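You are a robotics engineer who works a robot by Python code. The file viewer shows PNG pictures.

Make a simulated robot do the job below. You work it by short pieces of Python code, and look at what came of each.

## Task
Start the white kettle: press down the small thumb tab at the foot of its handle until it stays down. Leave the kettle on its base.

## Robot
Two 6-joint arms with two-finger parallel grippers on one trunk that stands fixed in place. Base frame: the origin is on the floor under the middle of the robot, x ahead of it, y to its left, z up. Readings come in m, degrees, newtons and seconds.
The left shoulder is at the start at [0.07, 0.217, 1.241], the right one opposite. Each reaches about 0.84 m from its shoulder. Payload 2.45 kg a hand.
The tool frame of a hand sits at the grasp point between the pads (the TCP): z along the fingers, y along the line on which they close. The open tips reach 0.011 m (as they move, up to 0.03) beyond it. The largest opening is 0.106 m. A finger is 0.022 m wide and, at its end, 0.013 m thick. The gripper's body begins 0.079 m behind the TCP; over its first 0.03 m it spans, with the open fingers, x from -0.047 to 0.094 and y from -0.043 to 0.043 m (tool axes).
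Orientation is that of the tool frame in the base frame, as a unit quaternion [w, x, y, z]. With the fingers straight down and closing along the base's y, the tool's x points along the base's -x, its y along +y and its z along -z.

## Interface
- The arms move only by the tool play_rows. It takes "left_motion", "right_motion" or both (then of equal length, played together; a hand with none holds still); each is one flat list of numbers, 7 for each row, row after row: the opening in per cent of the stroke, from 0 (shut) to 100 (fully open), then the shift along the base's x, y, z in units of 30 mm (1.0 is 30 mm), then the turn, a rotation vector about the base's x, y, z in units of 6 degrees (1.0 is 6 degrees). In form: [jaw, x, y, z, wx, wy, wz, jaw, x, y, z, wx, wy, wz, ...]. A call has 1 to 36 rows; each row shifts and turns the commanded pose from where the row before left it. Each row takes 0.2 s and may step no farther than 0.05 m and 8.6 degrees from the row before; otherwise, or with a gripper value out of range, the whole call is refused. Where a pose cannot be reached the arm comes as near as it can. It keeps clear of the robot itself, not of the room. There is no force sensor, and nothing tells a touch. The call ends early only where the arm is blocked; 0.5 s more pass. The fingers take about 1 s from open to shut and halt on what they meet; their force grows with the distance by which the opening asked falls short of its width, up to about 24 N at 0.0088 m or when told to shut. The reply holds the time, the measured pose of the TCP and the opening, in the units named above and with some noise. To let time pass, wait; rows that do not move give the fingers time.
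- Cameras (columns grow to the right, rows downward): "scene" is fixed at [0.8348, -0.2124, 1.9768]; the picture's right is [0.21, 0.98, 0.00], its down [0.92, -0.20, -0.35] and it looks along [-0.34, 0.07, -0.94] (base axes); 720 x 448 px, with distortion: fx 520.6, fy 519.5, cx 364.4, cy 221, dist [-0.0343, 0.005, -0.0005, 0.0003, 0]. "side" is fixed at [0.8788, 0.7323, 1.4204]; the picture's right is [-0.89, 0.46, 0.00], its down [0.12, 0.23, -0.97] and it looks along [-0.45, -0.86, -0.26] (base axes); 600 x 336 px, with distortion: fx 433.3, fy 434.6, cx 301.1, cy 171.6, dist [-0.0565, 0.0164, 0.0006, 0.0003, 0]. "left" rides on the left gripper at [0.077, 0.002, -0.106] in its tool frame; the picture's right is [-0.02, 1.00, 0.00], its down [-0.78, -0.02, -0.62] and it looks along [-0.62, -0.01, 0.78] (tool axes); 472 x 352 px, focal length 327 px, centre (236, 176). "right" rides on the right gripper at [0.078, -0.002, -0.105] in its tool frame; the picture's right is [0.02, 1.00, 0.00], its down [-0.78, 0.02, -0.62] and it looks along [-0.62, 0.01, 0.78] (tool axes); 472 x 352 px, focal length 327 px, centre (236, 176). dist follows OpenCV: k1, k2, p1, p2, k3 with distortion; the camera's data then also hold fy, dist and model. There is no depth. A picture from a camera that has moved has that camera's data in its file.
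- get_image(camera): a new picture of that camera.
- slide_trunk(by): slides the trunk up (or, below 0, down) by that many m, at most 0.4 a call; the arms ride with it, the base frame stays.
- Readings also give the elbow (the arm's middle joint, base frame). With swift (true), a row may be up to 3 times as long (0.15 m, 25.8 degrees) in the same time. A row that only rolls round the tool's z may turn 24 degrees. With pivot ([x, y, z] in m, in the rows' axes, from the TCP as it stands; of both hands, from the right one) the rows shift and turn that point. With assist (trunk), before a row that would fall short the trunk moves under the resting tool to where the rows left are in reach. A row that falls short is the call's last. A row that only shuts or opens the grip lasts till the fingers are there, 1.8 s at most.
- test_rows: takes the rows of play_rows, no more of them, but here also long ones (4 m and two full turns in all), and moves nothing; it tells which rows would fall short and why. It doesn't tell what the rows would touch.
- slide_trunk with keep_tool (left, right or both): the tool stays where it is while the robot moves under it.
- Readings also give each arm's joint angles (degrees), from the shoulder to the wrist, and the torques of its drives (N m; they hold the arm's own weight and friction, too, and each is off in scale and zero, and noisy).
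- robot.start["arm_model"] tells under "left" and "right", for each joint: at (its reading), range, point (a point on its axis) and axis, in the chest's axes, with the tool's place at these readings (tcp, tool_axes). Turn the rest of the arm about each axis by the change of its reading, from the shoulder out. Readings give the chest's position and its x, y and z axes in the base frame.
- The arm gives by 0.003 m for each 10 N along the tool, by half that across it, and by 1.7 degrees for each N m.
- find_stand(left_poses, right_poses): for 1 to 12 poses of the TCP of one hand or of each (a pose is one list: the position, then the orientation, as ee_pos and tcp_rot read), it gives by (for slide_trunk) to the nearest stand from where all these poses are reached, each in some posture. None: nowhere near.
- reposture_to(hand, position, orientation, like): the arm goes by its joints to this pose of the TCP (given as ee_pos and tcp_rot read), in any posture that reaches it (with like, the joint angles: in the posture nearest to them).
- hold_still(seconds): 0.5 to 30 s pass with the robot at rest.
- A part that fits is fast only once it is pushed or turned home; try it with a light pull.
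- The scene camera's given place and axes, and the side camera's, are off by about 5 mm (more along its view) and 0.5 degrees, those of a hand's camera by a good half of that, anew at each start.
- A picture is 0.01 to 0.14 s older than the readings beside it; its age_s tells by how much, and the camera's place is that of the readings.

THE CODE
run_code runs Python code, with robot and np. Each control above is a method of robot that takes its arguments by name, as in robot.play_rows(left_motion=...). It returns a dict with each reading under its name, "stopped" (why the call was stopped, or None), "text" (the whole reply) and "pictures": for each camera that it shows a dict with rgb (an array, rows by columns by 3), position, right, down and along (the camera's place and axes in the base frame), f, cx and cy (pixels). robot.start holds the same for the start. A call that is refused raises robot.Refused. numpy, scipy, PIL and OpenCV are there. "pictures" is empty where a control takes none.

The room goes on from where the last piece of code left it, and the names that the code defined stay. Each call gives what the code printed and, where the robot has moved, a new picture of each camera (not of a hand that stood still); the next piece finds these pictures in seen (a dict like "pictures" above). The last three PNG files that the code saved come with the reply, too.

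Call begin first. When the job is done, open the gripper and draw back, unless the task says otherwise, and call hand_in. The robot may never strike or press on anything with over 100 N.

Request:
begin()

```text
The code runs in /workdir/runs/start0.
time: 0.0
left_ee_pos: [0.4025, 0.3367, 1.2284]
left_tcp_rot: [0.0, -0.001, 1.0, 0.0]
left_opening: 0.106
left_joint angles: [4.1, 146.2, 0.0, 109.7, 145.4, -77.7, 11.1]
left_joint torques: [8.28, 8.35, -0.2, -6.09, -0.08, -0.06, -0.13]
left_elbow: [0.0808, 0.3805, 1.4884]
right_ee_pos: [0.3988, -0.4543, 1.2294]
right_tcp_rot: [-0.002, 0.0, 1.0, 0.001]
right_opening: 0.1061
right_joint angles: [8.6, 123.1, 0.0, 97.7, 123.8, -94.4, 6.4]
right_joint torques: [5.69, 9.37, -0.06, -3.67, -0.06, 0.12, -0.03]
right_elbow: [0.0744, -0.4677, 1.4062]
trunk travel left (down, up): [-0.714, 0.226]
chest position: [0.0026, -0.0015, 1.2413]
chest axes: [[1.0, 0.0, -0.0019], [0.0, 1.0, 0.0005], [0.0019, -0.0005, 1.0]]
at 0 s; pictures: scene, right, left, side
```

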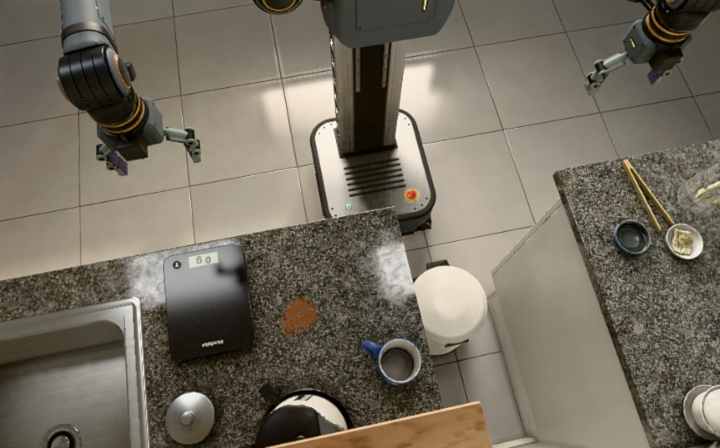

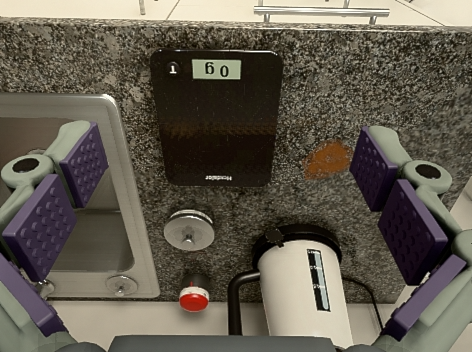

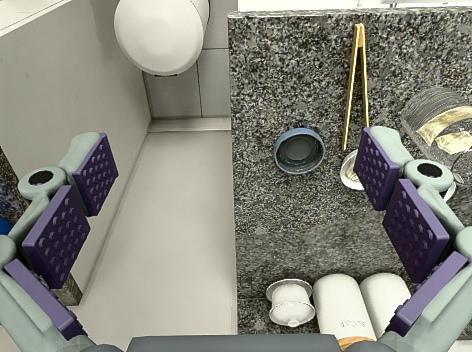

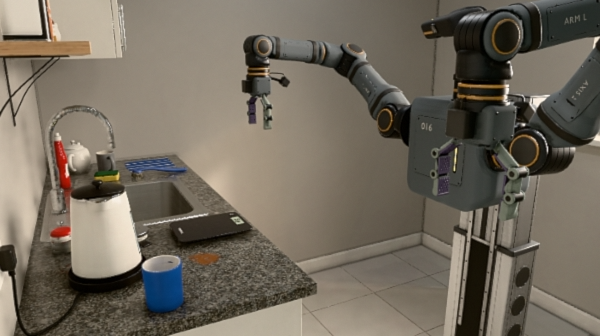

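```python
from PIL import Image
import cv2
P=robot.start['pictures']
for k,v in P.items(): print(k,{a:(np.round(b,4).tolist() if a!='rgb' and not isinstance(b,str) else '') for a,b in v.items()})
def crop(p,box,s,name):
    im=Image.fromarray(p['rgb']).crop(box)
    im=im.resize((im.width*s,im.height*s),Image.BICUBIC); im.save(name)
crop(P['scene'],(160,340,420,448),5,'a.png')
crop(P['right'],(170,190,400,352),5,'b.png')
crop(P['side'],(20,140,220,320),5,'c.png')
print(robot.start['arm_model'])
print(robot.start.keys())
```

```text
scene {'position': [0.8348, -0.2124, 1.9768], 'right': [0.209, 0.9779, 0.0], 'down': [0.9171, -0.196, -0.3473], 'along': [-0.3396, 0.0726, -0.9378], 'f': 520.6, 'cx': 364.4, 'cy': 221.0, 'fy': 519.5, 'dist': [-0.0343, 0.005, -0.0005, 0.0003, 0.0], 'model': '', 'age_s': 0.108, 'rgb': ''}
right {'position': [0.3212, -0.4558, 1.3365], 'right': [-0.0213, 0.9998, 0.0011], 'down': [0.7838, 0.016, 0.6208], 'along': [0.6207, 0.0141, -0.784], 'f': 326.9, 'cx': 236.0, 'cy': 176.0, 'age_s': 0.051, 'rgb': ''}
left {'position': [0.3254, 0.3384, 1.3334], 'right': [0.0228, 0.9998, 0.0007], 'down': [0.7843, -0.0183, 0.6202], 'along': [0.6201, -0.0136, -0.7845], 'f': 326.9, 'cx': 236.0, 'cy': 176.0, 'age_s': 0.041, 'rgb': ''}
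side {'position': [0.8788, 0.7323, 1.4204], 'right': [-0.8861, 0.4634, 0.0], 'down': [0.1194, 0.2284, -0.9662], 'along': [-0.4478, -0.8562, -0.2577], 'f': 433.3, 'cx': 301.1, 'cy': 171.6, 'fy': 434.6, 'dist': [-0.0565, 0.0164, 0.0006, 0.0003, 0.0], 'model': '', 'age_s': 0.115, 'rgb': ''}
{'left': {'at': [4.12, 146.19, 0.0, 109.68, 145.4, -77.72, 11.05], 'range': [[-66.0, 170.0], [-23.0, 147.0], [0.0, 0.0], [2.0, 144.0], [-164.0, 164.0], [-115.0, 55.0], [-172.0, 172.0]], 'point': [[0.0676, 0.1482, 0.0005], [0.0676, 0.2173, 0.0005], [0.0621, 0.267, 0.0744], [0.0789, 0.383, 0.2492], [0.1861, 0.3791, 0.2514], [0.3965, 0.338, 0.2054], [0.3966, 0.338, 0.1504]], 'axis': [[0.0, -1.0, 0.0005], [0.9973, 0.0, 0.0737], [0.0, 0.0, 0.0], [0.041, 0.8307, -0.5553], [-0.9597, 0.1875, 0.2096], [-0.1918, -0.9814, 0.0], [-0.0032, 0.0006, 1.0]], 'slides': [False, False, False, False, False, False, False], 'tcp': [0.3972, 0.3379, -0.0116], 'tool_axes': [[-1.0, 0.0, -0.0032], [0.0, 1.0, -0.0006], [0.0032, -0.0006, -1.0]]}, 'right': {'at': [8.65, 123.12, 0.0, 97.66, 123.85, -94.36, 6.43], 'range': [[-66.0, 170.0], [-23.0, 147.0], [0.0, 0.0], [2.0, 144.0], [-164.0, 164.0], [-115.0, 55.0], [-172.0, 172.0]], 'point': [[0.0676, -0.1471, 0.0006], [0.0676, -0.2161, 0.0007], [0.0602, -0.2909, 0.0489], [0.0721, -0.4653, 0.166], [0.1757, -0.4783, 0.1906], [0.3929, -0.4538, 0.2079], [0.393, -0.4538, 0.1529]], 'axis': [[0.0, -1.0, 0.0005], [-0.9883, -0.0001, -0.1523], [0.0, 0.0, 0.0], [-0.1276, 0.5468, 0.8275], [0.9906, 0.1117, 0.0789], [0.112, -0.9937, 0.0008], [0.003, -0.0005, -1.0]], 'slides': [False, False, False, False, False, False, False], 'tcp': [0.3935, -0.4539, -0.0091], 'tool_axes': [[-1.0, 0.0, -0.003], [0.0, 1.0, -0.0005], [0.003, -0.0005, -1.0]]}}
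dict_keys(['stopped', 'text', 'time', 'left_ee_pos', 'left_tcp_rot', 'left_opening', 'left_joint angles', 'left_joint torques', 'left_elbow', 'right_ee_pos', 'right_tcp_rot', 'right_opening', 'right_joint angles', 'right_joint torques', 'right_elbow', 'trunk travel left (down, up)', 'chest position', 'chest axes', 'pictures', 'arm_model'])
at 0 s; pictures: a.png, b.png, c.png
```

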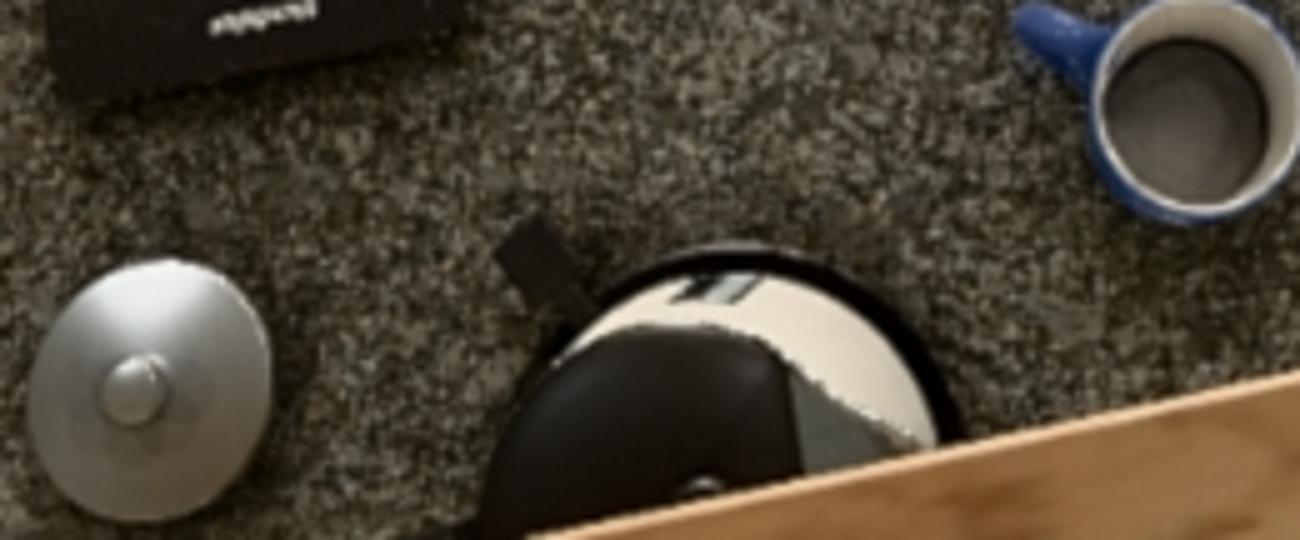

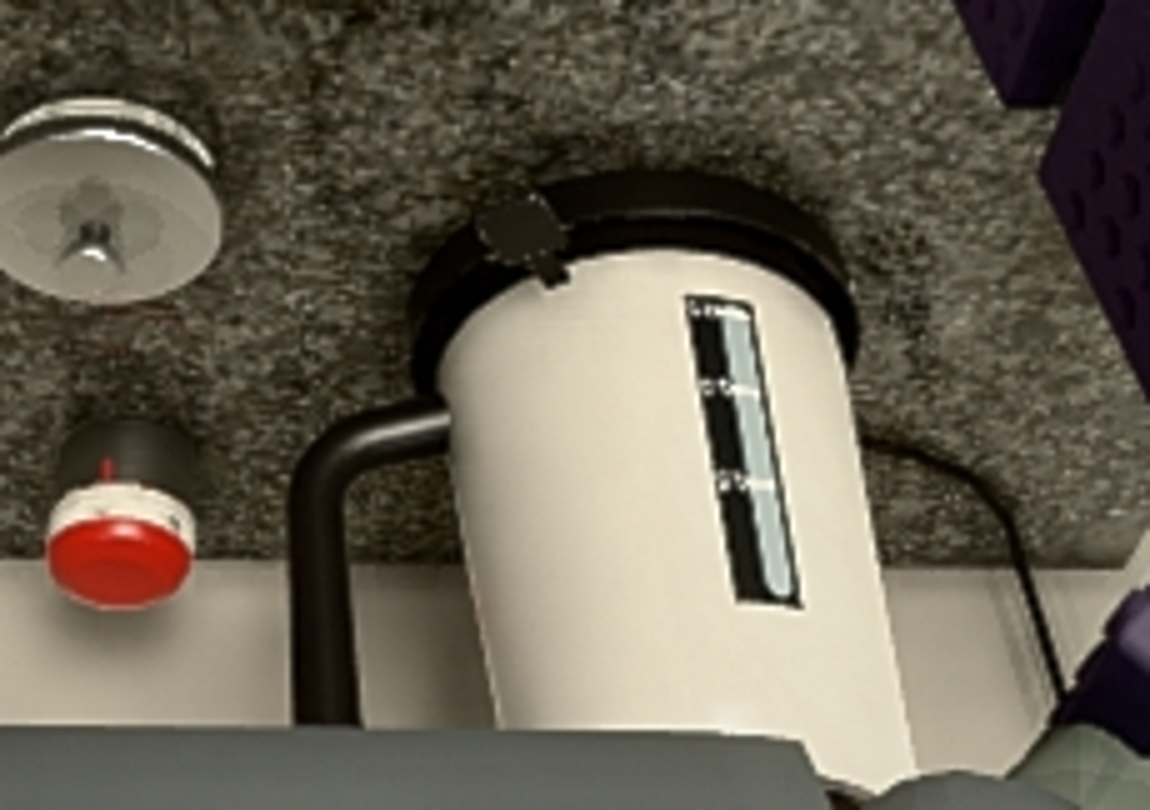

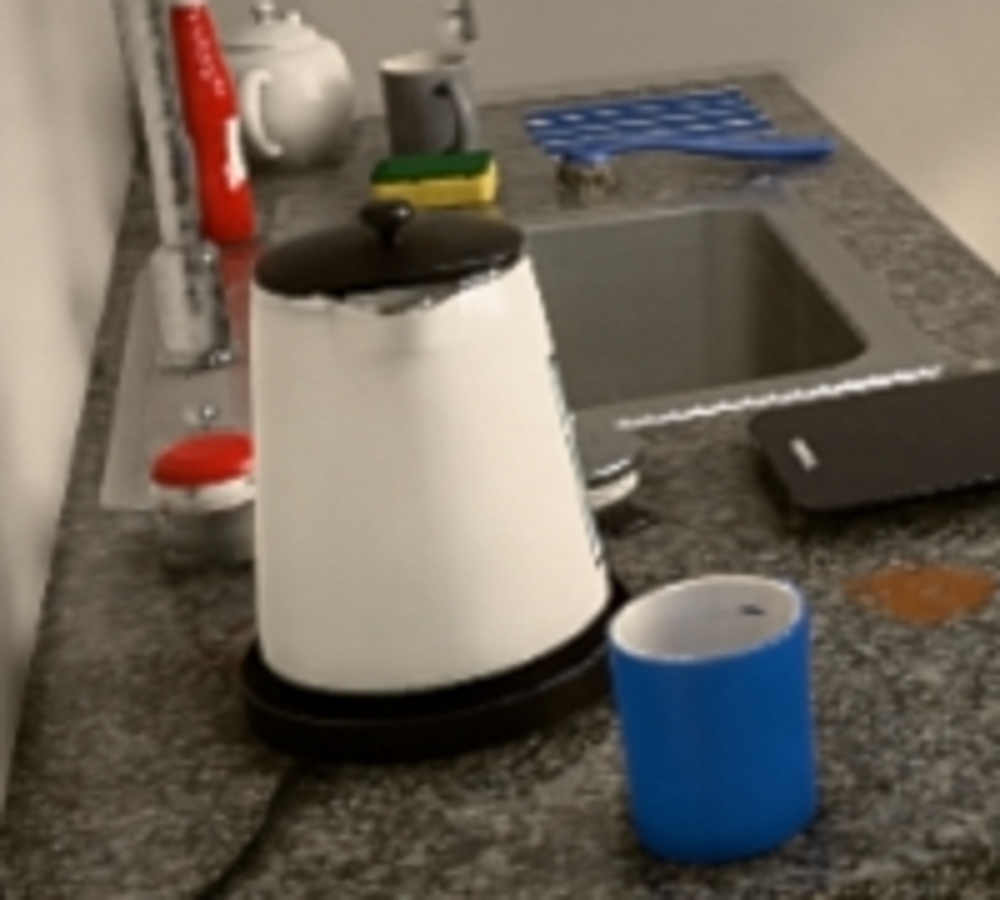

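```python
def ray(p,u,v):
    if 'dist' in p:
        K=np.array([[p['f'],0,p['cx']],[0,p['fy'],p['cy']],[0,0,1.]])
        x,y=cv2.undistortPoints(np.array([[[u,v]]],float),K,np.array(p['dist']))[0,0]
    else: x,y=(u-p['cx'])/p['f'],(v-p['cy'])/p['f']
    d=x*np.array(p['right'])+y*np.array(p['down'])+np.array(p['along'])
    return np.array(p['position']),d/np.linalg.norm(d)
def tri(*obs):
    A=np.zeros((3,3));b=np.zeros(3);rs=[ray(*o) for o in obs]
    for o,d in rs:
        M=np.eye(3)-np.outer(d,d);A+=M;b+=M@o
    X=np.linalg.solve(A,b)
    return X,[float(np.linalg.norm(np.cross(X-o,d))) for o,d in rs]
def onz(p,u,v,z):
    o,d=ray(p,u,v);return o+d*(z-o[2])/d[2]
def proj(p,X):
    X=np.array(X)-np.array(p['position'])
    c=np.array([X@p['right'],X@p['down'],X@p['along']])
    if 'dist' in p:
        K=np.array([[p['f'],0,p['cx']],[0,p['fy'],p['cy']],[0,0,1.]])
        return cv2.projectPoints(c[None],np.zeros(3),np.zeros(3),K,np.array(p['dist']))[0].ravel()
    return np.array([p['cx']+p['f']*c[0]/c[2],p['cy']+p['f']*c[1]/c[2]])
S,R,D=P['scene'],P['right'],P['side']
np.set_printoptions(precision=4,suppress=True)
print('tab',tri((S,267.6,392),(R,274,235.2)))
print('spot',tri((S,299,316),(R,327,160),(D,205,259)))
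print('lidknob',tri((S,186.5,417.5),(R,188.5,238.5)))
print('kettle knob',tri((S,300,440),(D,97,182.5)))
print('counter corner',tri((S,394,207),(D,316,284)))
print('shelf corner',tri((S,480,402),(D,90,42)))
print('mug',tri((S,399,362),(D,161.5,263)))
for u,v in [(252,250),(340,255),(300,224)]: print(onz(R,u,v,0.87))
```

```text
tab (array([ 0.7608, -0.3811,  0.9491]), [0.0023298681272961317, 0.0023298681272961013])
spot (array([ 0.6234, -0.3033,  0.908 ]), [0.0013675518477636833, 0.0012273818452901474, 0.0013557847498786605])
lidknob (array([ 0.7754, -0.5348,  0.9474]), [0.004058262805934582, 0.004058262805934671])
kettle knob (array([ 0.8551, -0.314 ,  1.1448]), [0.0020700353074768153, 0.0020700353074771132])
counter corner (array([ 0.4271, -0.0581,  0.9056]), [0.001044152066041568, 0.0010441520660416518])
shelf corner (array([ 0.8479, -0.1011,  1.4463]), [0.0011790448970627442, 0.0011790448970628383])
mug (array([ 0.7602, -0.1325,  1.003 ]), [0.0029025319518441554, 0.002902531951844231])
[ 0.8991 -0.4075  0.87  ]
[ 0.9127 -0.2084  0.87  ]
[ 0.814  -0.3129  0.87  ]
at 0 s; pictures: none, as the robot has not moved
```

```python
from scipy.spatial.transform import Rotation as Rot
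last=robot.start
def Rq(q): return Rot.from_quat([q[1],q[2],q[3],q[0]])
def qR(r): x,y,z,w=r.as_quat(); return [w,x,y,z]
def ori(tilt,yaw):
    t,y=np.radians([tilt,yaw]);h=np.array([np.cos(y),np.sin(y),0]);Z=np.array([0,0,1.])
    z=np.sin(t)*h-np.cos(t)*Z;x=-np.cos(t)*h-np.sin(t)*Z
    return Rot.from_matrix(np.c_[x,np.cross(z,x),z])
def rows(p0,r0,p1,r1,jaw,step=0.025,astep=5,n=None):
    dp=np.array(p1)-p0;dr=np.degrees((r1*r0.inv()).as_rotvec())
    if n is None: n=max(1,int(np.ceil(max(np.linalg.norm(dp)/step,np.linalg.norm(dr)/astep))))
    return [float(a) for a in ([jaw]+list(dp/n/0.03)+list(dr/n/6))]*n
cp=np.array(last['right_ee_pos']);cr=Rq(last['right_tcp_rot'])
tab=np.array([0.761,-0.381,0.949])
for tilt,yaw in [(25,0),(30,0),(30,15),(35,15),(35,35),(40,35)]:
    r=ori(tilt,yaw);p=tab-r.apply([0,0,0.025])-[0,0,0.015]
    t=robot.test_rows(right_motion=rows(cp,cr,p,r,0))
    print(tilt,yaw,t['text'])
```

```text
25 0 right hand would fall short: row 10, 11, 12, 13, 14, 15, 16, 17, 18, 19 (row 10: joint 2 at its end (1 is at the shoulder); short by 0.005 m and 0.0 degrees; another posture of the arm reaches the last pose; with assist the robot looks for a place from which the rows are in reach)
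30 0 right hand would fall short: row 11, 12, 13, 14, 15, 16, 17, 18, 19 (row 11: joint 2 at its end (1 is at the shoulder); short by 0.011 m and 1.0 degrees; another posture of the arm reaches the last pose; with assist the robot looks for a place from which the rows are in reach)
30 15 right hand would fall short: row 11, 12, 13, 14, 15, 16, 17, 18 (row 11: joint 2 at its end (1 is at the shoulder); short by 0.009 m and 0.0 degrees; another posture of the arm reaches the last pose; with assist the robot looks for a place from which the rows are in reach)
35 15 right hand would fall short: row 12, 13, 14, 15, 16, 17, 18 (row 12: joint 2, 4 at its end (1 is at the shoulder); short by 0.009 m and 1.0 degrees; another posture of the arm reaches the last pose; with assist the robot looks for a place from which the rows are in reach)
35 35 right hand would fall short: row 12, 13, 14, 15, 16, 17, 18, 19 (row 12: joint 4 at its end (1 is at the shoulder); short by 0.024 m and 3.0 degrees; the last pose is in reach with the trunk moved by -0.1 m; with assist the robot looks for a place from which the rows are in reach)
40 35 right hand would fall short: row 11, 12, 13, 14, 15, 16, 17, 18 (row 11: joint 4 at its end (1 is at the shoulder); short by 0.014 m and 2.0 degrees; the last pose is in reach with the trunk moved by -0.05 m; with assist the robot looks for a place from which the rows are in reach)
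at 0 s; pictures: scene, side
```

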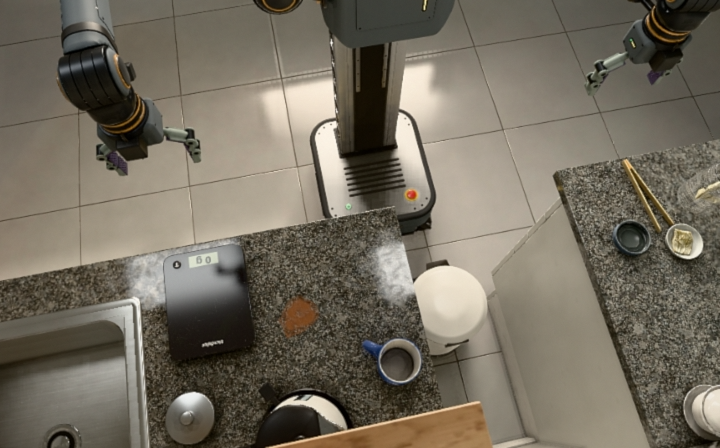

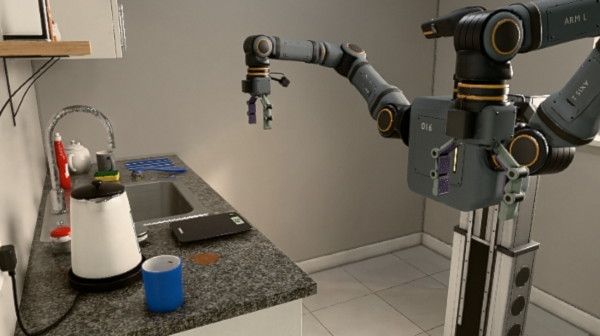

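```python
from scipy.optimize import least_squares
M=robot.start['arm_model']['right']
def fk(q,chest,full=False):
    Rr=np.eye(3);t=np.zeros(3);pts=[]
    for i in range(7):
        a=np.array(M['axis'][i]);p=np.array(M['point'][i])
        pts.append(Rr@p+t+chest)
        if np.linalg.norm(a)<0.5: continue
        Ri=Rot.from_rotvec(a/np.linalg.norm(a)*np.radians(q[i]-M['at'][i])).as_matrix()
        t=t+Rr@(p-Ri@p);Rr=Rr@Ri
    T=np.array(M['tool_axes']).T
    out=(Rr@np.array(M['tcp'])+t+chest,Rot.from_matrix(Rr@T))
    return out+(pts,) if full else out
idx=[0,1,3,4,5,6];rng=np.array(M['range'])
def ik(p,r,chest,q0):
    def f(x):
        q=np.zeros(7);q[idx]=x;a,b=fk(q,chest)
        return np.r_[a-p,0.2*(b*r.inv()).as_rotvec()]
    s=least_squares(f,np.clip(np.array(q0)[idx],rng[idx,0]+.1,rng[idx,1]-.1),bounds=(rng[idx,0],rng[idx,1]),max_nfev=60)
    q=np.zeros(7);q[idx]=s.x;return q,np.linalg.norm(s.fun)
ch=np.array(last['chest position'])
print(fk(last['right_joint angles'],ch)[0])
rs=np.random.RandomState(0)
for dz in [0,-0.1]:
  for tilt,yaw in [(30,0),(35,15),(40,25)]:
    r=ori(tilt,yaw);p=tab-r.apply([0,0,0.025])-[0,0,0.01]
    sols=[]
    for q0 in [[60,130,0,30,130,-60,0],[60,30,0,30,30,-60,0],[70,90,0,30,90,-60,0],[60,0,0,30,0,-60,0]]:
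        q,e=ik(p,r,ch+[0,0,dz],q0)
        if e<1e-3 and not any(np.abs(q-s).max()<2 for s in sols): sols.append(q)
    print(dz,tilt,yaw,[(np.round(s).tolist(),fk(s,ch+[0,0,dz],True)[2][3].round(2).tolist()) for s in sols])
```

```text
[ 0.3959 -0.4554  1.2317]
0 30 0 [([58.0, 17.0, 0.0, 42.0, 16.0, -72.0, -13.0], [0.33, -0.3, 1.12])]
0 35 15 [([56.0, 21.0, 0.0, 42.0, 30.0, -69.0, -33.0], [0.32, -0.32, 1.11])]
0 40 25 [([57.0, 24.0, 0.0, 37.0, 41.0, -68.0, -48.0], [0.32, -0.34, 1.12])]
-0.1 30 0 [([65.0, 18.0, 0.0, 47.0, 14.0, -83.0, -12.0], [0.34, -0.31, 1.05])]
-0.1 35 15 [([63.0, 22.0, 0.0, 47.0, 28.0, -81.0, -29.0], [0.33, -0.33, 1.04])]
-0.1 40 25 [([63.0, 25.0, 0.0, 45.0, 38.0, -79.0, -41.0], [0.32, -0.34, 1.04])]
at 0 s; pictures: none, as the robot has not moved
```

```python
q0=np.array(last['right_joint angles'])
for p,tilt,yaw in [((0.55,-0.43,1.15),45,15),((0.58,-0.43,1.12),40,15),((0.6,-0.43,1.10),35,15),((0.55,-0.43,1.2),60,10),((0.58,-0.43,1.15),50,15)]:
    q,e=ik(np.array(p),ori(tilt,yaw),ch,[56,21,0,42,30,-69,-33])
    print(p,tilt,yaw,q.round(),round(e,4))
    path=np.array([fk(q0+(q-q0)*s,ch)[0] for s in np.linspace(0,1,7)])
    print(path.round(2).tolist())
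```

```text
(0.55, -0.43, 1.15) 45 15 [ 11.  90.   0. 104.  94. -58.  -2.] 0.0094
[[0.4, -0.46, 1.23], [0.42, -0.46, 1.21], [0.45, -0.46, 1.19], [0.48, -0.46, 1.17], [0.51, -0.45, 1.16], [0.53, -0.44, 1.15], [0.56, -0.43, 1.15]]
(0.58, -0.43, 1.12) 40 15 [ 27.  62.   0.  98.  70. -81.  -6.] 0.0
[[0.4, -0.46, 1.23], [0.42, -0.47, 1.21], [0.44, -0.48, 1.18], [0.47, -0.48, 1.16], [0.51, -0.47, 1.14], [0.54, -0.46, 1.13], [0.58, -0.43, 1.12]]
(0.6, -0.43, 1.1) 35 15 [ 36.  49.   0.  91.  58. -92. -12.] 0.0
[[0.4, -0.46, 1.23], [0.42, -0.48, 1.21], [0.44, -0.5, 1.18], [0.48, -0.5, 1.15], [0.51, -0.49, 1.13], [0.56, -0.47, 1.11], [0.6, -0.43, 1.1]]
(0.55, -0.43, 1.2) 60 10 [ 16.  90.   0. 106.  88. -52.   8.] 0.0361
[[0.4, -0.46, 1.23], [0.43, -0.46, 1.21], [0.46, -0.46, 1.2], [0.49, -0.46, 1.19], [0.52, -0.45, 1.19], [0.55, -0.44, 1.2], [0.58, -0.42, 1.21]]
(0.58, -0.43, 1.15) 50 15 [ 13.  83.   0. 102.  88. -55.  -3.] 0.0
[[0.4, -0.46, 1.23], [0.43, -0.46, 1.21], [0.46, -0.46, 1.19], [0.49, -0.46, 1.17], [0.52, -0.45, 1.16], [0.55, -0.44, 1.15], [0.58, -0.43, 1.15]]
at 0 s; pictures: none, as the robot has not moved
```

```python
cp=np.array([0.6,-0.43,1.10]);cr=ori(35,15)
last=robot.reposture_to(hand='right',position=cp.tolist(),orientation=[float(a) for a in qR(cr)],like=[36,49,0,91,58,-92,-12])
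print(last['text'])
```

```text
time: 3.5
left_ee_pos: [0.4025, 0.3368, 1.2284]
left_tcp_rot: [-0.001, -0.001, 1.0, 0.0]
left_opening: 0.106
left_joint angles: [4.2, 146.1, 0.0, 109.8, 145.2, -77.7, 11.2]
left_joint torques: [8.25, 8.75, 0.18, -6.34, -0.07, -0.05, -0.16]
left_elbow: [0.0795, 0.3849, 1.4927]
right_ee_pos: [0.5987, -0.4295, 1.0992]
right_tcp_rot: [0.298, -0.125, 0.946, 0.04]
right_opening: 0.1061
right_joint angles: [35.4, 50.1, 0.0, 91.3, 58.7, -91.9, -11.1]
right_joint torques: [10.64, 7.51, -0.14, 3.66, 0.19, 0.73, -0.05]
right_elbow: [0.2014, -0.4452, 1.1023]
trunk travel left (down, up): [-0.714, 0.226]
chest position: [0.0028, -0.0018, 1.2425]
chest axes: [[1.0, 0.0, -0.0024], [0.0, 1.0, 0.0005], [0.0024, -0.0005, 1.0]]
at 4 s; pictures: scene, right, side
```

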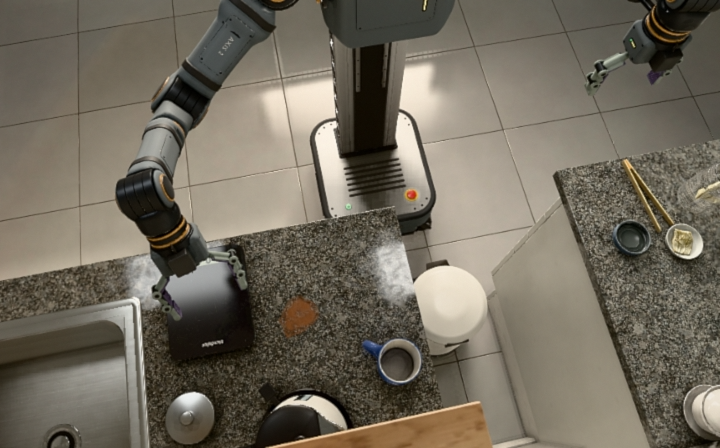

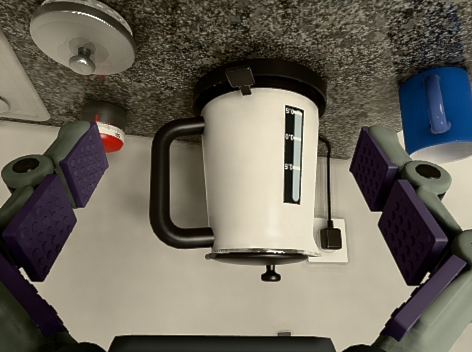

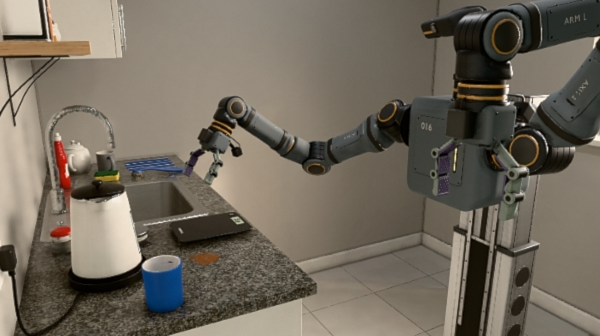

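```python
R1=seen['right']
crop(R1,(190,45,290,115),10,'a.png')
def go(p,r=None,jaw=0,**k):
    global cp,cr,last
    r=cr if r is None else r
    last=robot.play_rows(right_motion=rows(cp,cr,p,r,jaw,**k))
    cp=np.array(p,float);cr=r
    print('stopped',last['stopped'],'pos',last['right_ee_pos'],'cmd',cp,'open',last['right_opening'],'rot err',np.degrees((Rq(last['right_tcp_rot'])*cr.inv()).as_rotvec()).round(2))
    print(' q',last['right_joint angles'],'tq',last['right_joint torques'])
go(cp,n=1)
go([0.68,-0.41,1.03],ori(35,20),step=0.015)
```

```text
stopped None pos [0.5991, -0.4299, 1.0992] cmd [ 0.6  -0.43  1.1 ] open 0.0002 rot err [0.14 0.27 0.12]
 q [35.7, 49.9, 0.0, 90.9, 58.6, -92.2, -11.3] tq [9.68, 7.43, -0.58, 3.54, 0.08, 0.83, -0.04]
stopped None pos [0.6777, -0.4101, 1.0288] cmd [ 0.68 -0.41  1.03] open 0.0002 rot err [0.24 0.31 0.13]
 q [45.5, 32.5, 0.0, 68.9, 43.2, -86.6, -28.7] tq [12.6, 5.26, -0.87, 5.16, 0.28, 0.83, -0.11]
at 7 s; pictures: scene, right, side, a.png
```

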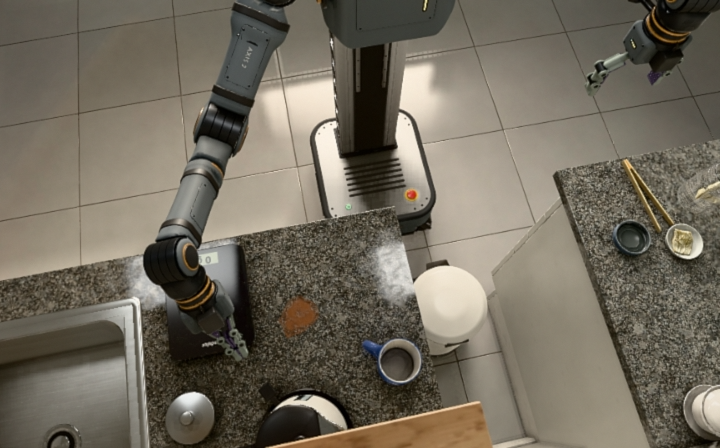

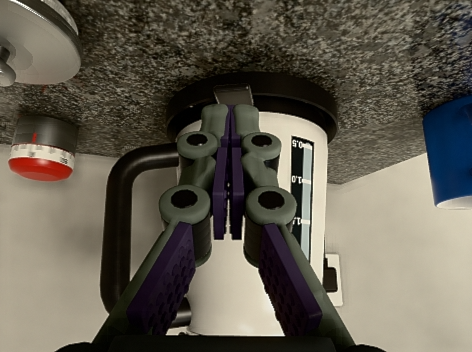

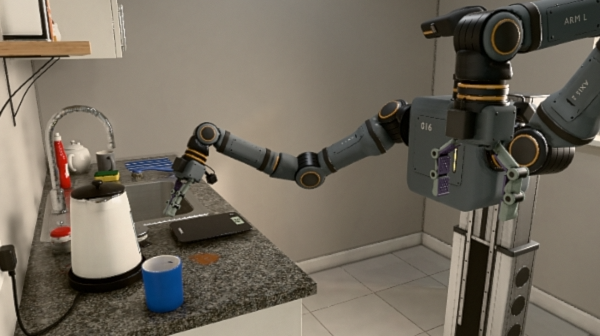

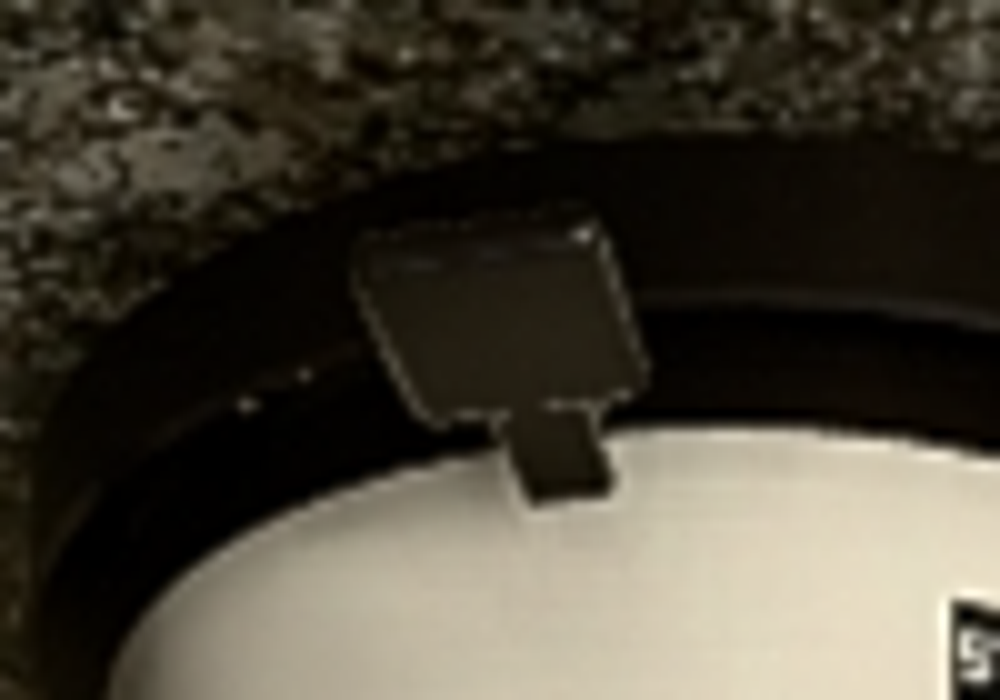

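```python
R2=seen['right'];S2=seen['scene'];D2=seen['side'];L2=last
def cropg(p,box,s,name,g=0.6,marks=[]):
    a=(255*(p['rgb']/255.)**g).astype(np.uint8)
    im=Image.fromarray(a).crop(box);im=np.array(im.resize((im.width*s,im.height*s),Image.BICUBIC))
    for X in marks:
        u,v=proj(p,X);cv2.circle(im,(int((u+.5-box[0])*s),int((v+.5-box[1])*s)),3,(255,0,0),-1)
    Image.fromarray(im).save(name)
tcp=np.array(last['right_ee_pos']);rr=Rq(last['right_tcp_rot'])
mk=[tcp+rr.apply([x,0,z]) for x in (-0.011,0.011) for z in (0,0.01,0.02,0.03)]
cropg(R2,(180,65,290,165),9,'a.png',marks=mk)
cropg(S2,(200,310,310,420),9,'b.png',marks=mk)
cropg(D2,(130,140,230,240),9,'c.png',marks=mk)
```

```text
at 7 s; pictures: a.png, b.png, c.png
```

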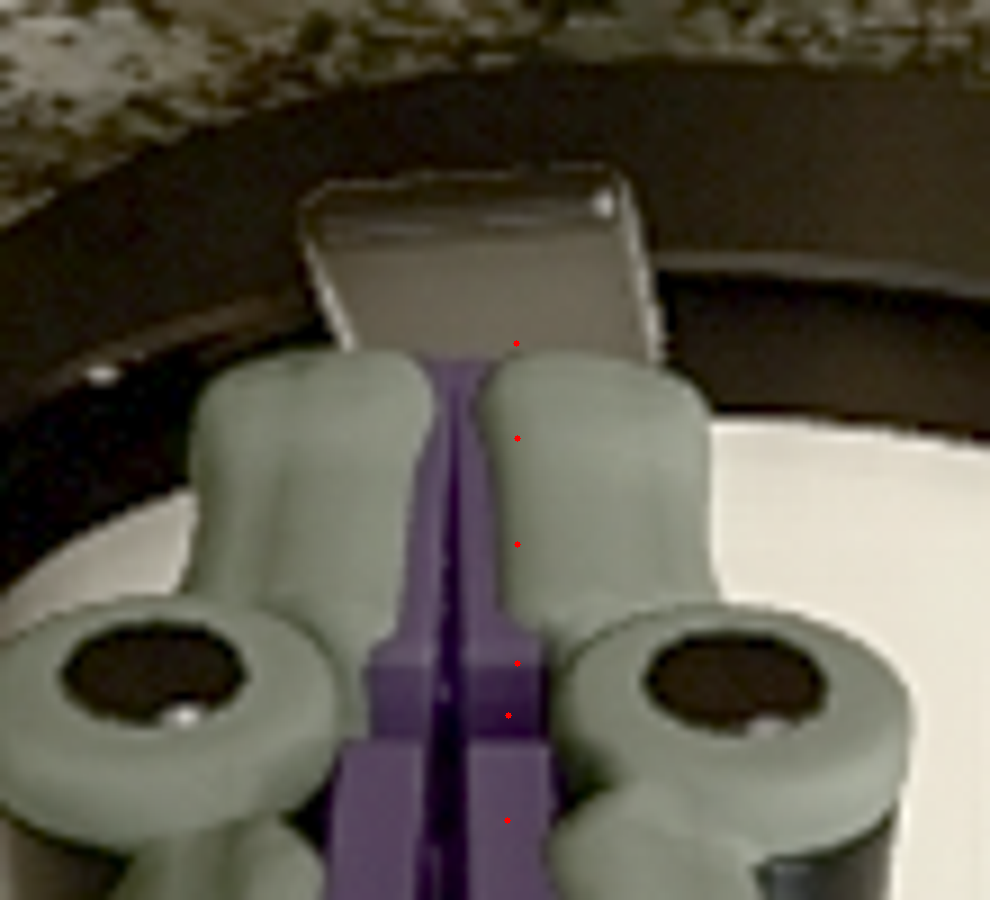

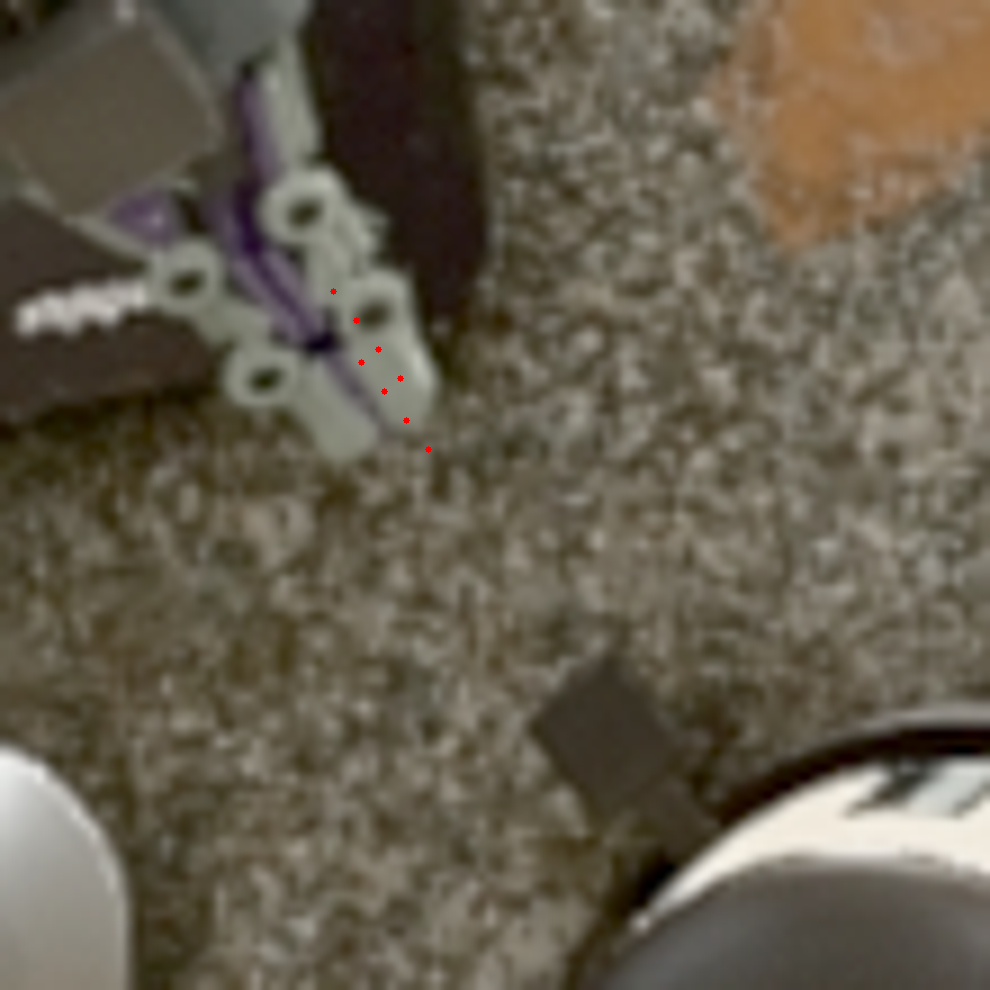

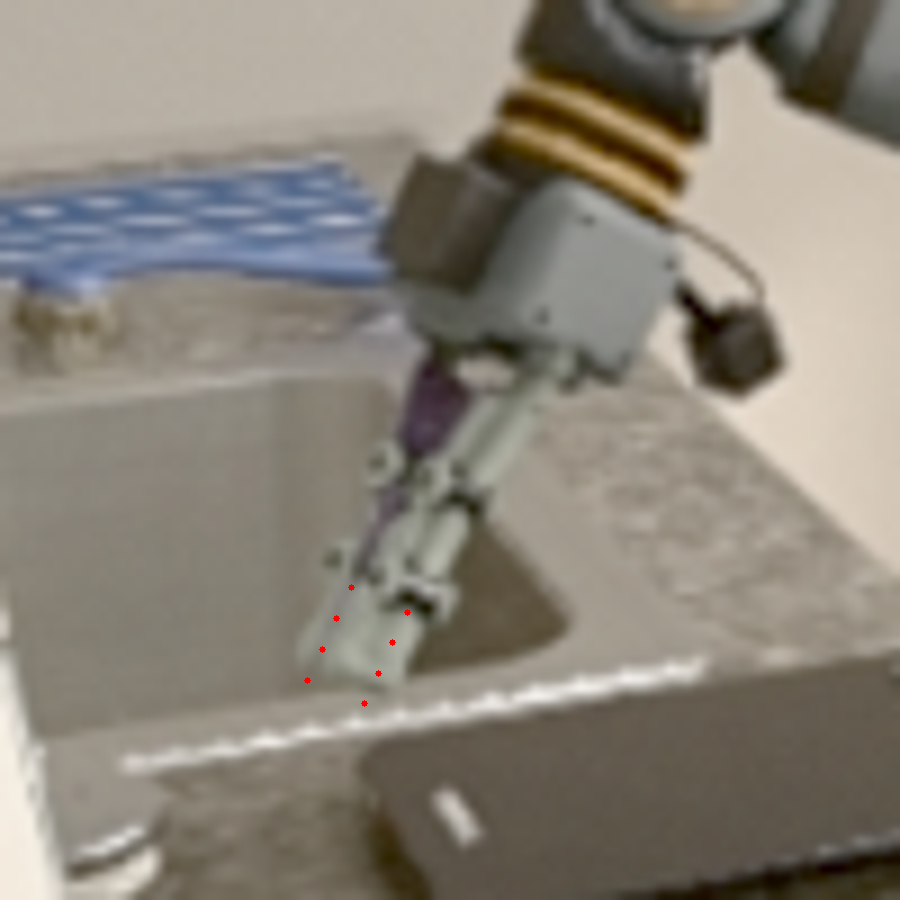

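```python
obs={'oR':[(R,277.5,227.9),(R1,249.3,68),(R2,248.9,87.3),(S2,267.5,381.7)],
'oL':[(R,264.3,233.1),(R1,225,71),(R2,213.2,90.6),(S2,258.2,389.5)],
'iR':[(R,283.5,236.5),(R1,254.3,83),(S2,275.6,392.3)],
'iL':[(R,270.1,242.7),(R1,232.5,87),(S2,266.2,400.6)]}
for k,o in obs.items():
    X,e=tri(*o);Y,e2=tri(*o[:-1]);print(k,X,np.round(e,4),'| hand only',Y,np.round(e2,4))
print('stem',tri((R,281,245.5),(R1,246.5,94.5)))
# tip in tool frame from the hand camera: ray through the tip edge centre, at tool x=0.011
o,d=ray(R2,230,104);ot=rr.inv().apply(o-tcp);dt=rr.inv().apply(d)
for x in (0.008,0.01,0.011): print(ot+dt*(x-ot[0])/dt[0])
# scene: tip end (-x edge)
o,d=ray(S2,200+388/9-.5,310+440/9-.5);ot=rr.inv().apply(o-tcp);dt=rr.inv().apply(d);print(ot+dt*(-0.011-ot[0])/dt[0])
```

```text
oR [ 0.7417 -0.3772  0.9503] [0.0029 0.0005 0.0004 0.0035] | hand only [ 0.7436 -0.3754  0.9483] [0.0017 0.0008 0.0009]
oL [ 0.7531 -0.3983  0.9511] [0.0016 0.0003 0.0004 0.0015] | hand only [ 0.7555 -0.3973  0.9491] [0.001  0.0004 0.0008]
iR [ 0.7638 -0.3647  0.9506] [0.0034 0.001  0.0039] | hand only [ 0.7621 -0.3632  0.9512] [0.0015 0.0015]
iL [ 0.7758 -0.3856  0.953 ] [0.0008 0.0013 0.0021] | hand only [ 0.7744 -0.3848  0.9537] [0.0002 0.0002]
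stem (array([ 0.7828, -0.3654,  0.9538]), [0.0010715659758498502, 0.0010715659758496888])
[ 0.008  -0.0032  0.0346]
[ 0.01   -0.0031  0.0306]
[ 0.011  -0.0031  0.0285]
[-0.011  -0.0052  0.022 ]
at 7 s; pictures: none, as the robot has not moved
```

```python
r=ori(36,26);ce=np.array([0.010,0,0.027])
hd=np.array([np.cos(np.radians(32)),np.sin(np.radians(32)),0]);lat=np.array([-hd[1],hd[0],0])
tab=np.array([0.759,-0.381,0.950])
aim=tab-0.003*hd+0.002*lat
for dz in (0.015,0,-0.02):
    p=aim+[0,0,dz]-r.apply(ce);print(p,ik(p,r,np.array(last['chest position']),last['right_joint angles']))
ph=aim+[0,0,0.016]-r.apply(ce)
t=robot.test_rows(right_motion=rows(cp,cr,ph,r,0,step=0.01)+rows(ph,r,ph-[0,0,0.036],r,0,step=0.006));print(t['text'])
if 'fall short' not in t['text']:
    go(ph,r,step=0.01)
    cropg(seen['right'],(160,45,310,165),7,'a.png')
    cropg(seen['scene'],(220,330,320,430),9,'b.png')
```

```text
[ 0.7484 -0.3843  0.9927] (array([ 63.507 ,  22.5724,   0.    ,  33.7126,  35.604 , -73.4237,
       -46.6241]), np.float64(1.0482376381322288e-11))
[ 0.7484 -0.3843  0.9777] (array([ 63.1183,  22.366 ,   0.    ,  31.7669,  35.9792, -71.4054,
       -47.8219]), np.float64(2.4519619956504652e-09))
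[ 0.7484 -0.3843  0.9577] (array([ 63.176 ,  22.0298,   0.    ,  28.178 ,  36.4743, -68.3872,
       -49.8057]), np.float64(5.208564799817013e-12))
every row is in reach
stopped None pos [0.748, -0.385, 0.9936] cmd [ 0.7484 -0.3843  0.9937] open 0.0002 rot err [-0.05  0.12 -0.12]
 q [62.4, 22.9, 0.0, 36.5, 35.7, -74.7, -45.4] tq [14.72, 2.61, -0.28, 5.77, 0.43, 0.6, -0.06]
at 9 s; pictures: scene, right, side, a.png, b.png
```

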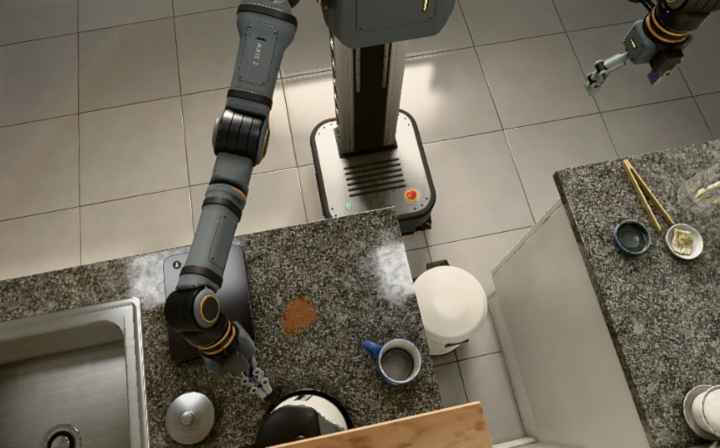

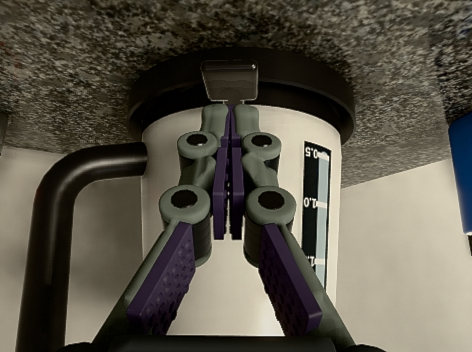

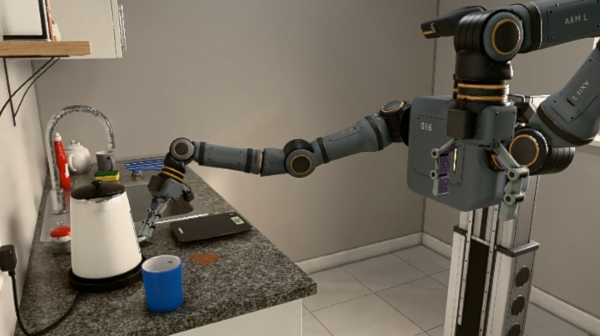

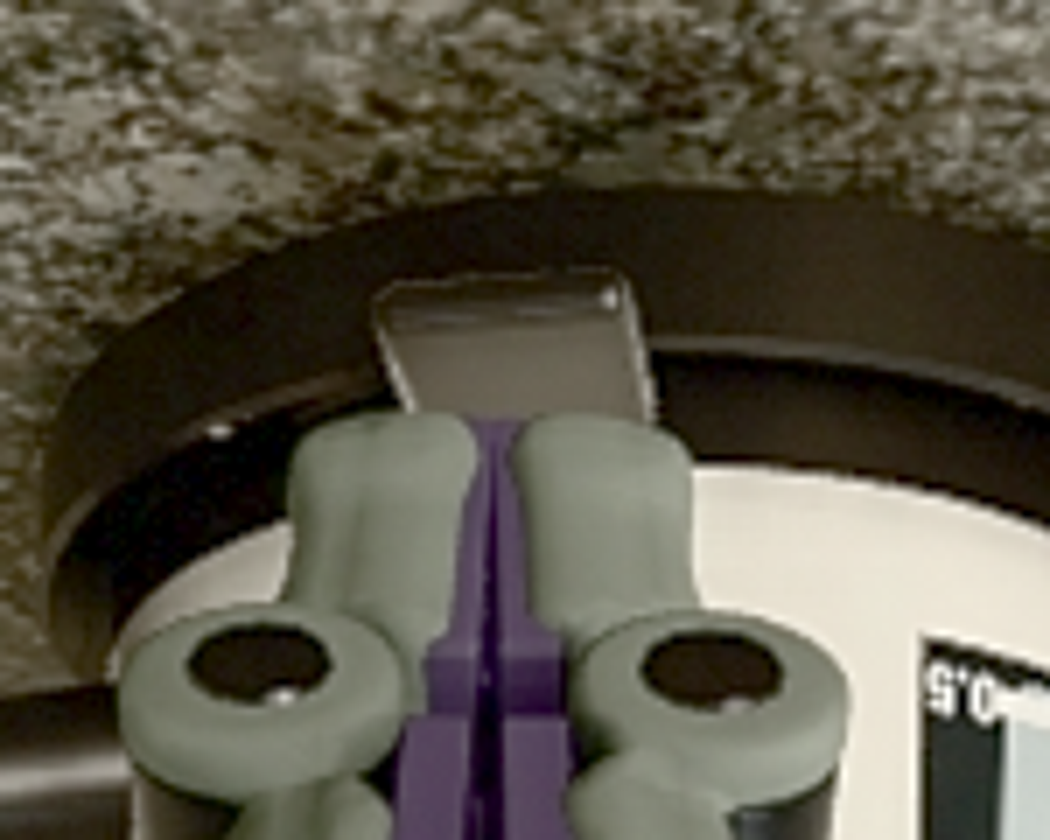

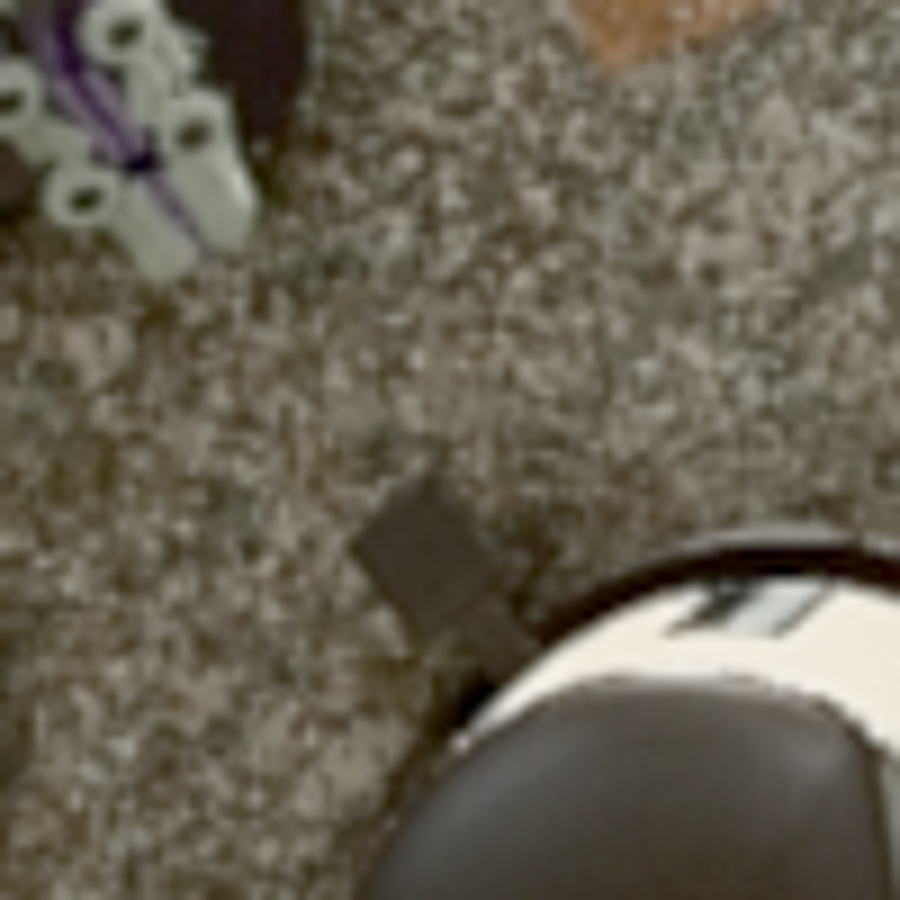

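```python
R3=seen['right']
def look(n='b.png'):
    p=robot.get_image(camera='right')['pictures']['right'];cropg(p,(160,35,310,155),7,n);return p
cropg(R3,(160,35,310,155),7,'a.png')
go(cp-[0,0,0.012],step=0.004)
R4=look()
S4=robot.get_image(camera='scene')['pictures']['scene'];cropg(S4,(220,340,320,440),9,'c.png')
```

```text
stopped None pos [0.7484, -0.3836, 0.9805] cmd [ 0.7484 -0.3843  0.9817] open 0.0002 rot err [-0.07  0.23  0.24]
 q [62.2, 22.7, 0.0, 34.6, 36.1, -73.1, -46.9] tq [15.15, 3.33, -0.74, 5.86, 0.51, 0.5, -0.04]
at 11 s; pictures: scene, right, side, a.png, b.png, c.png
```

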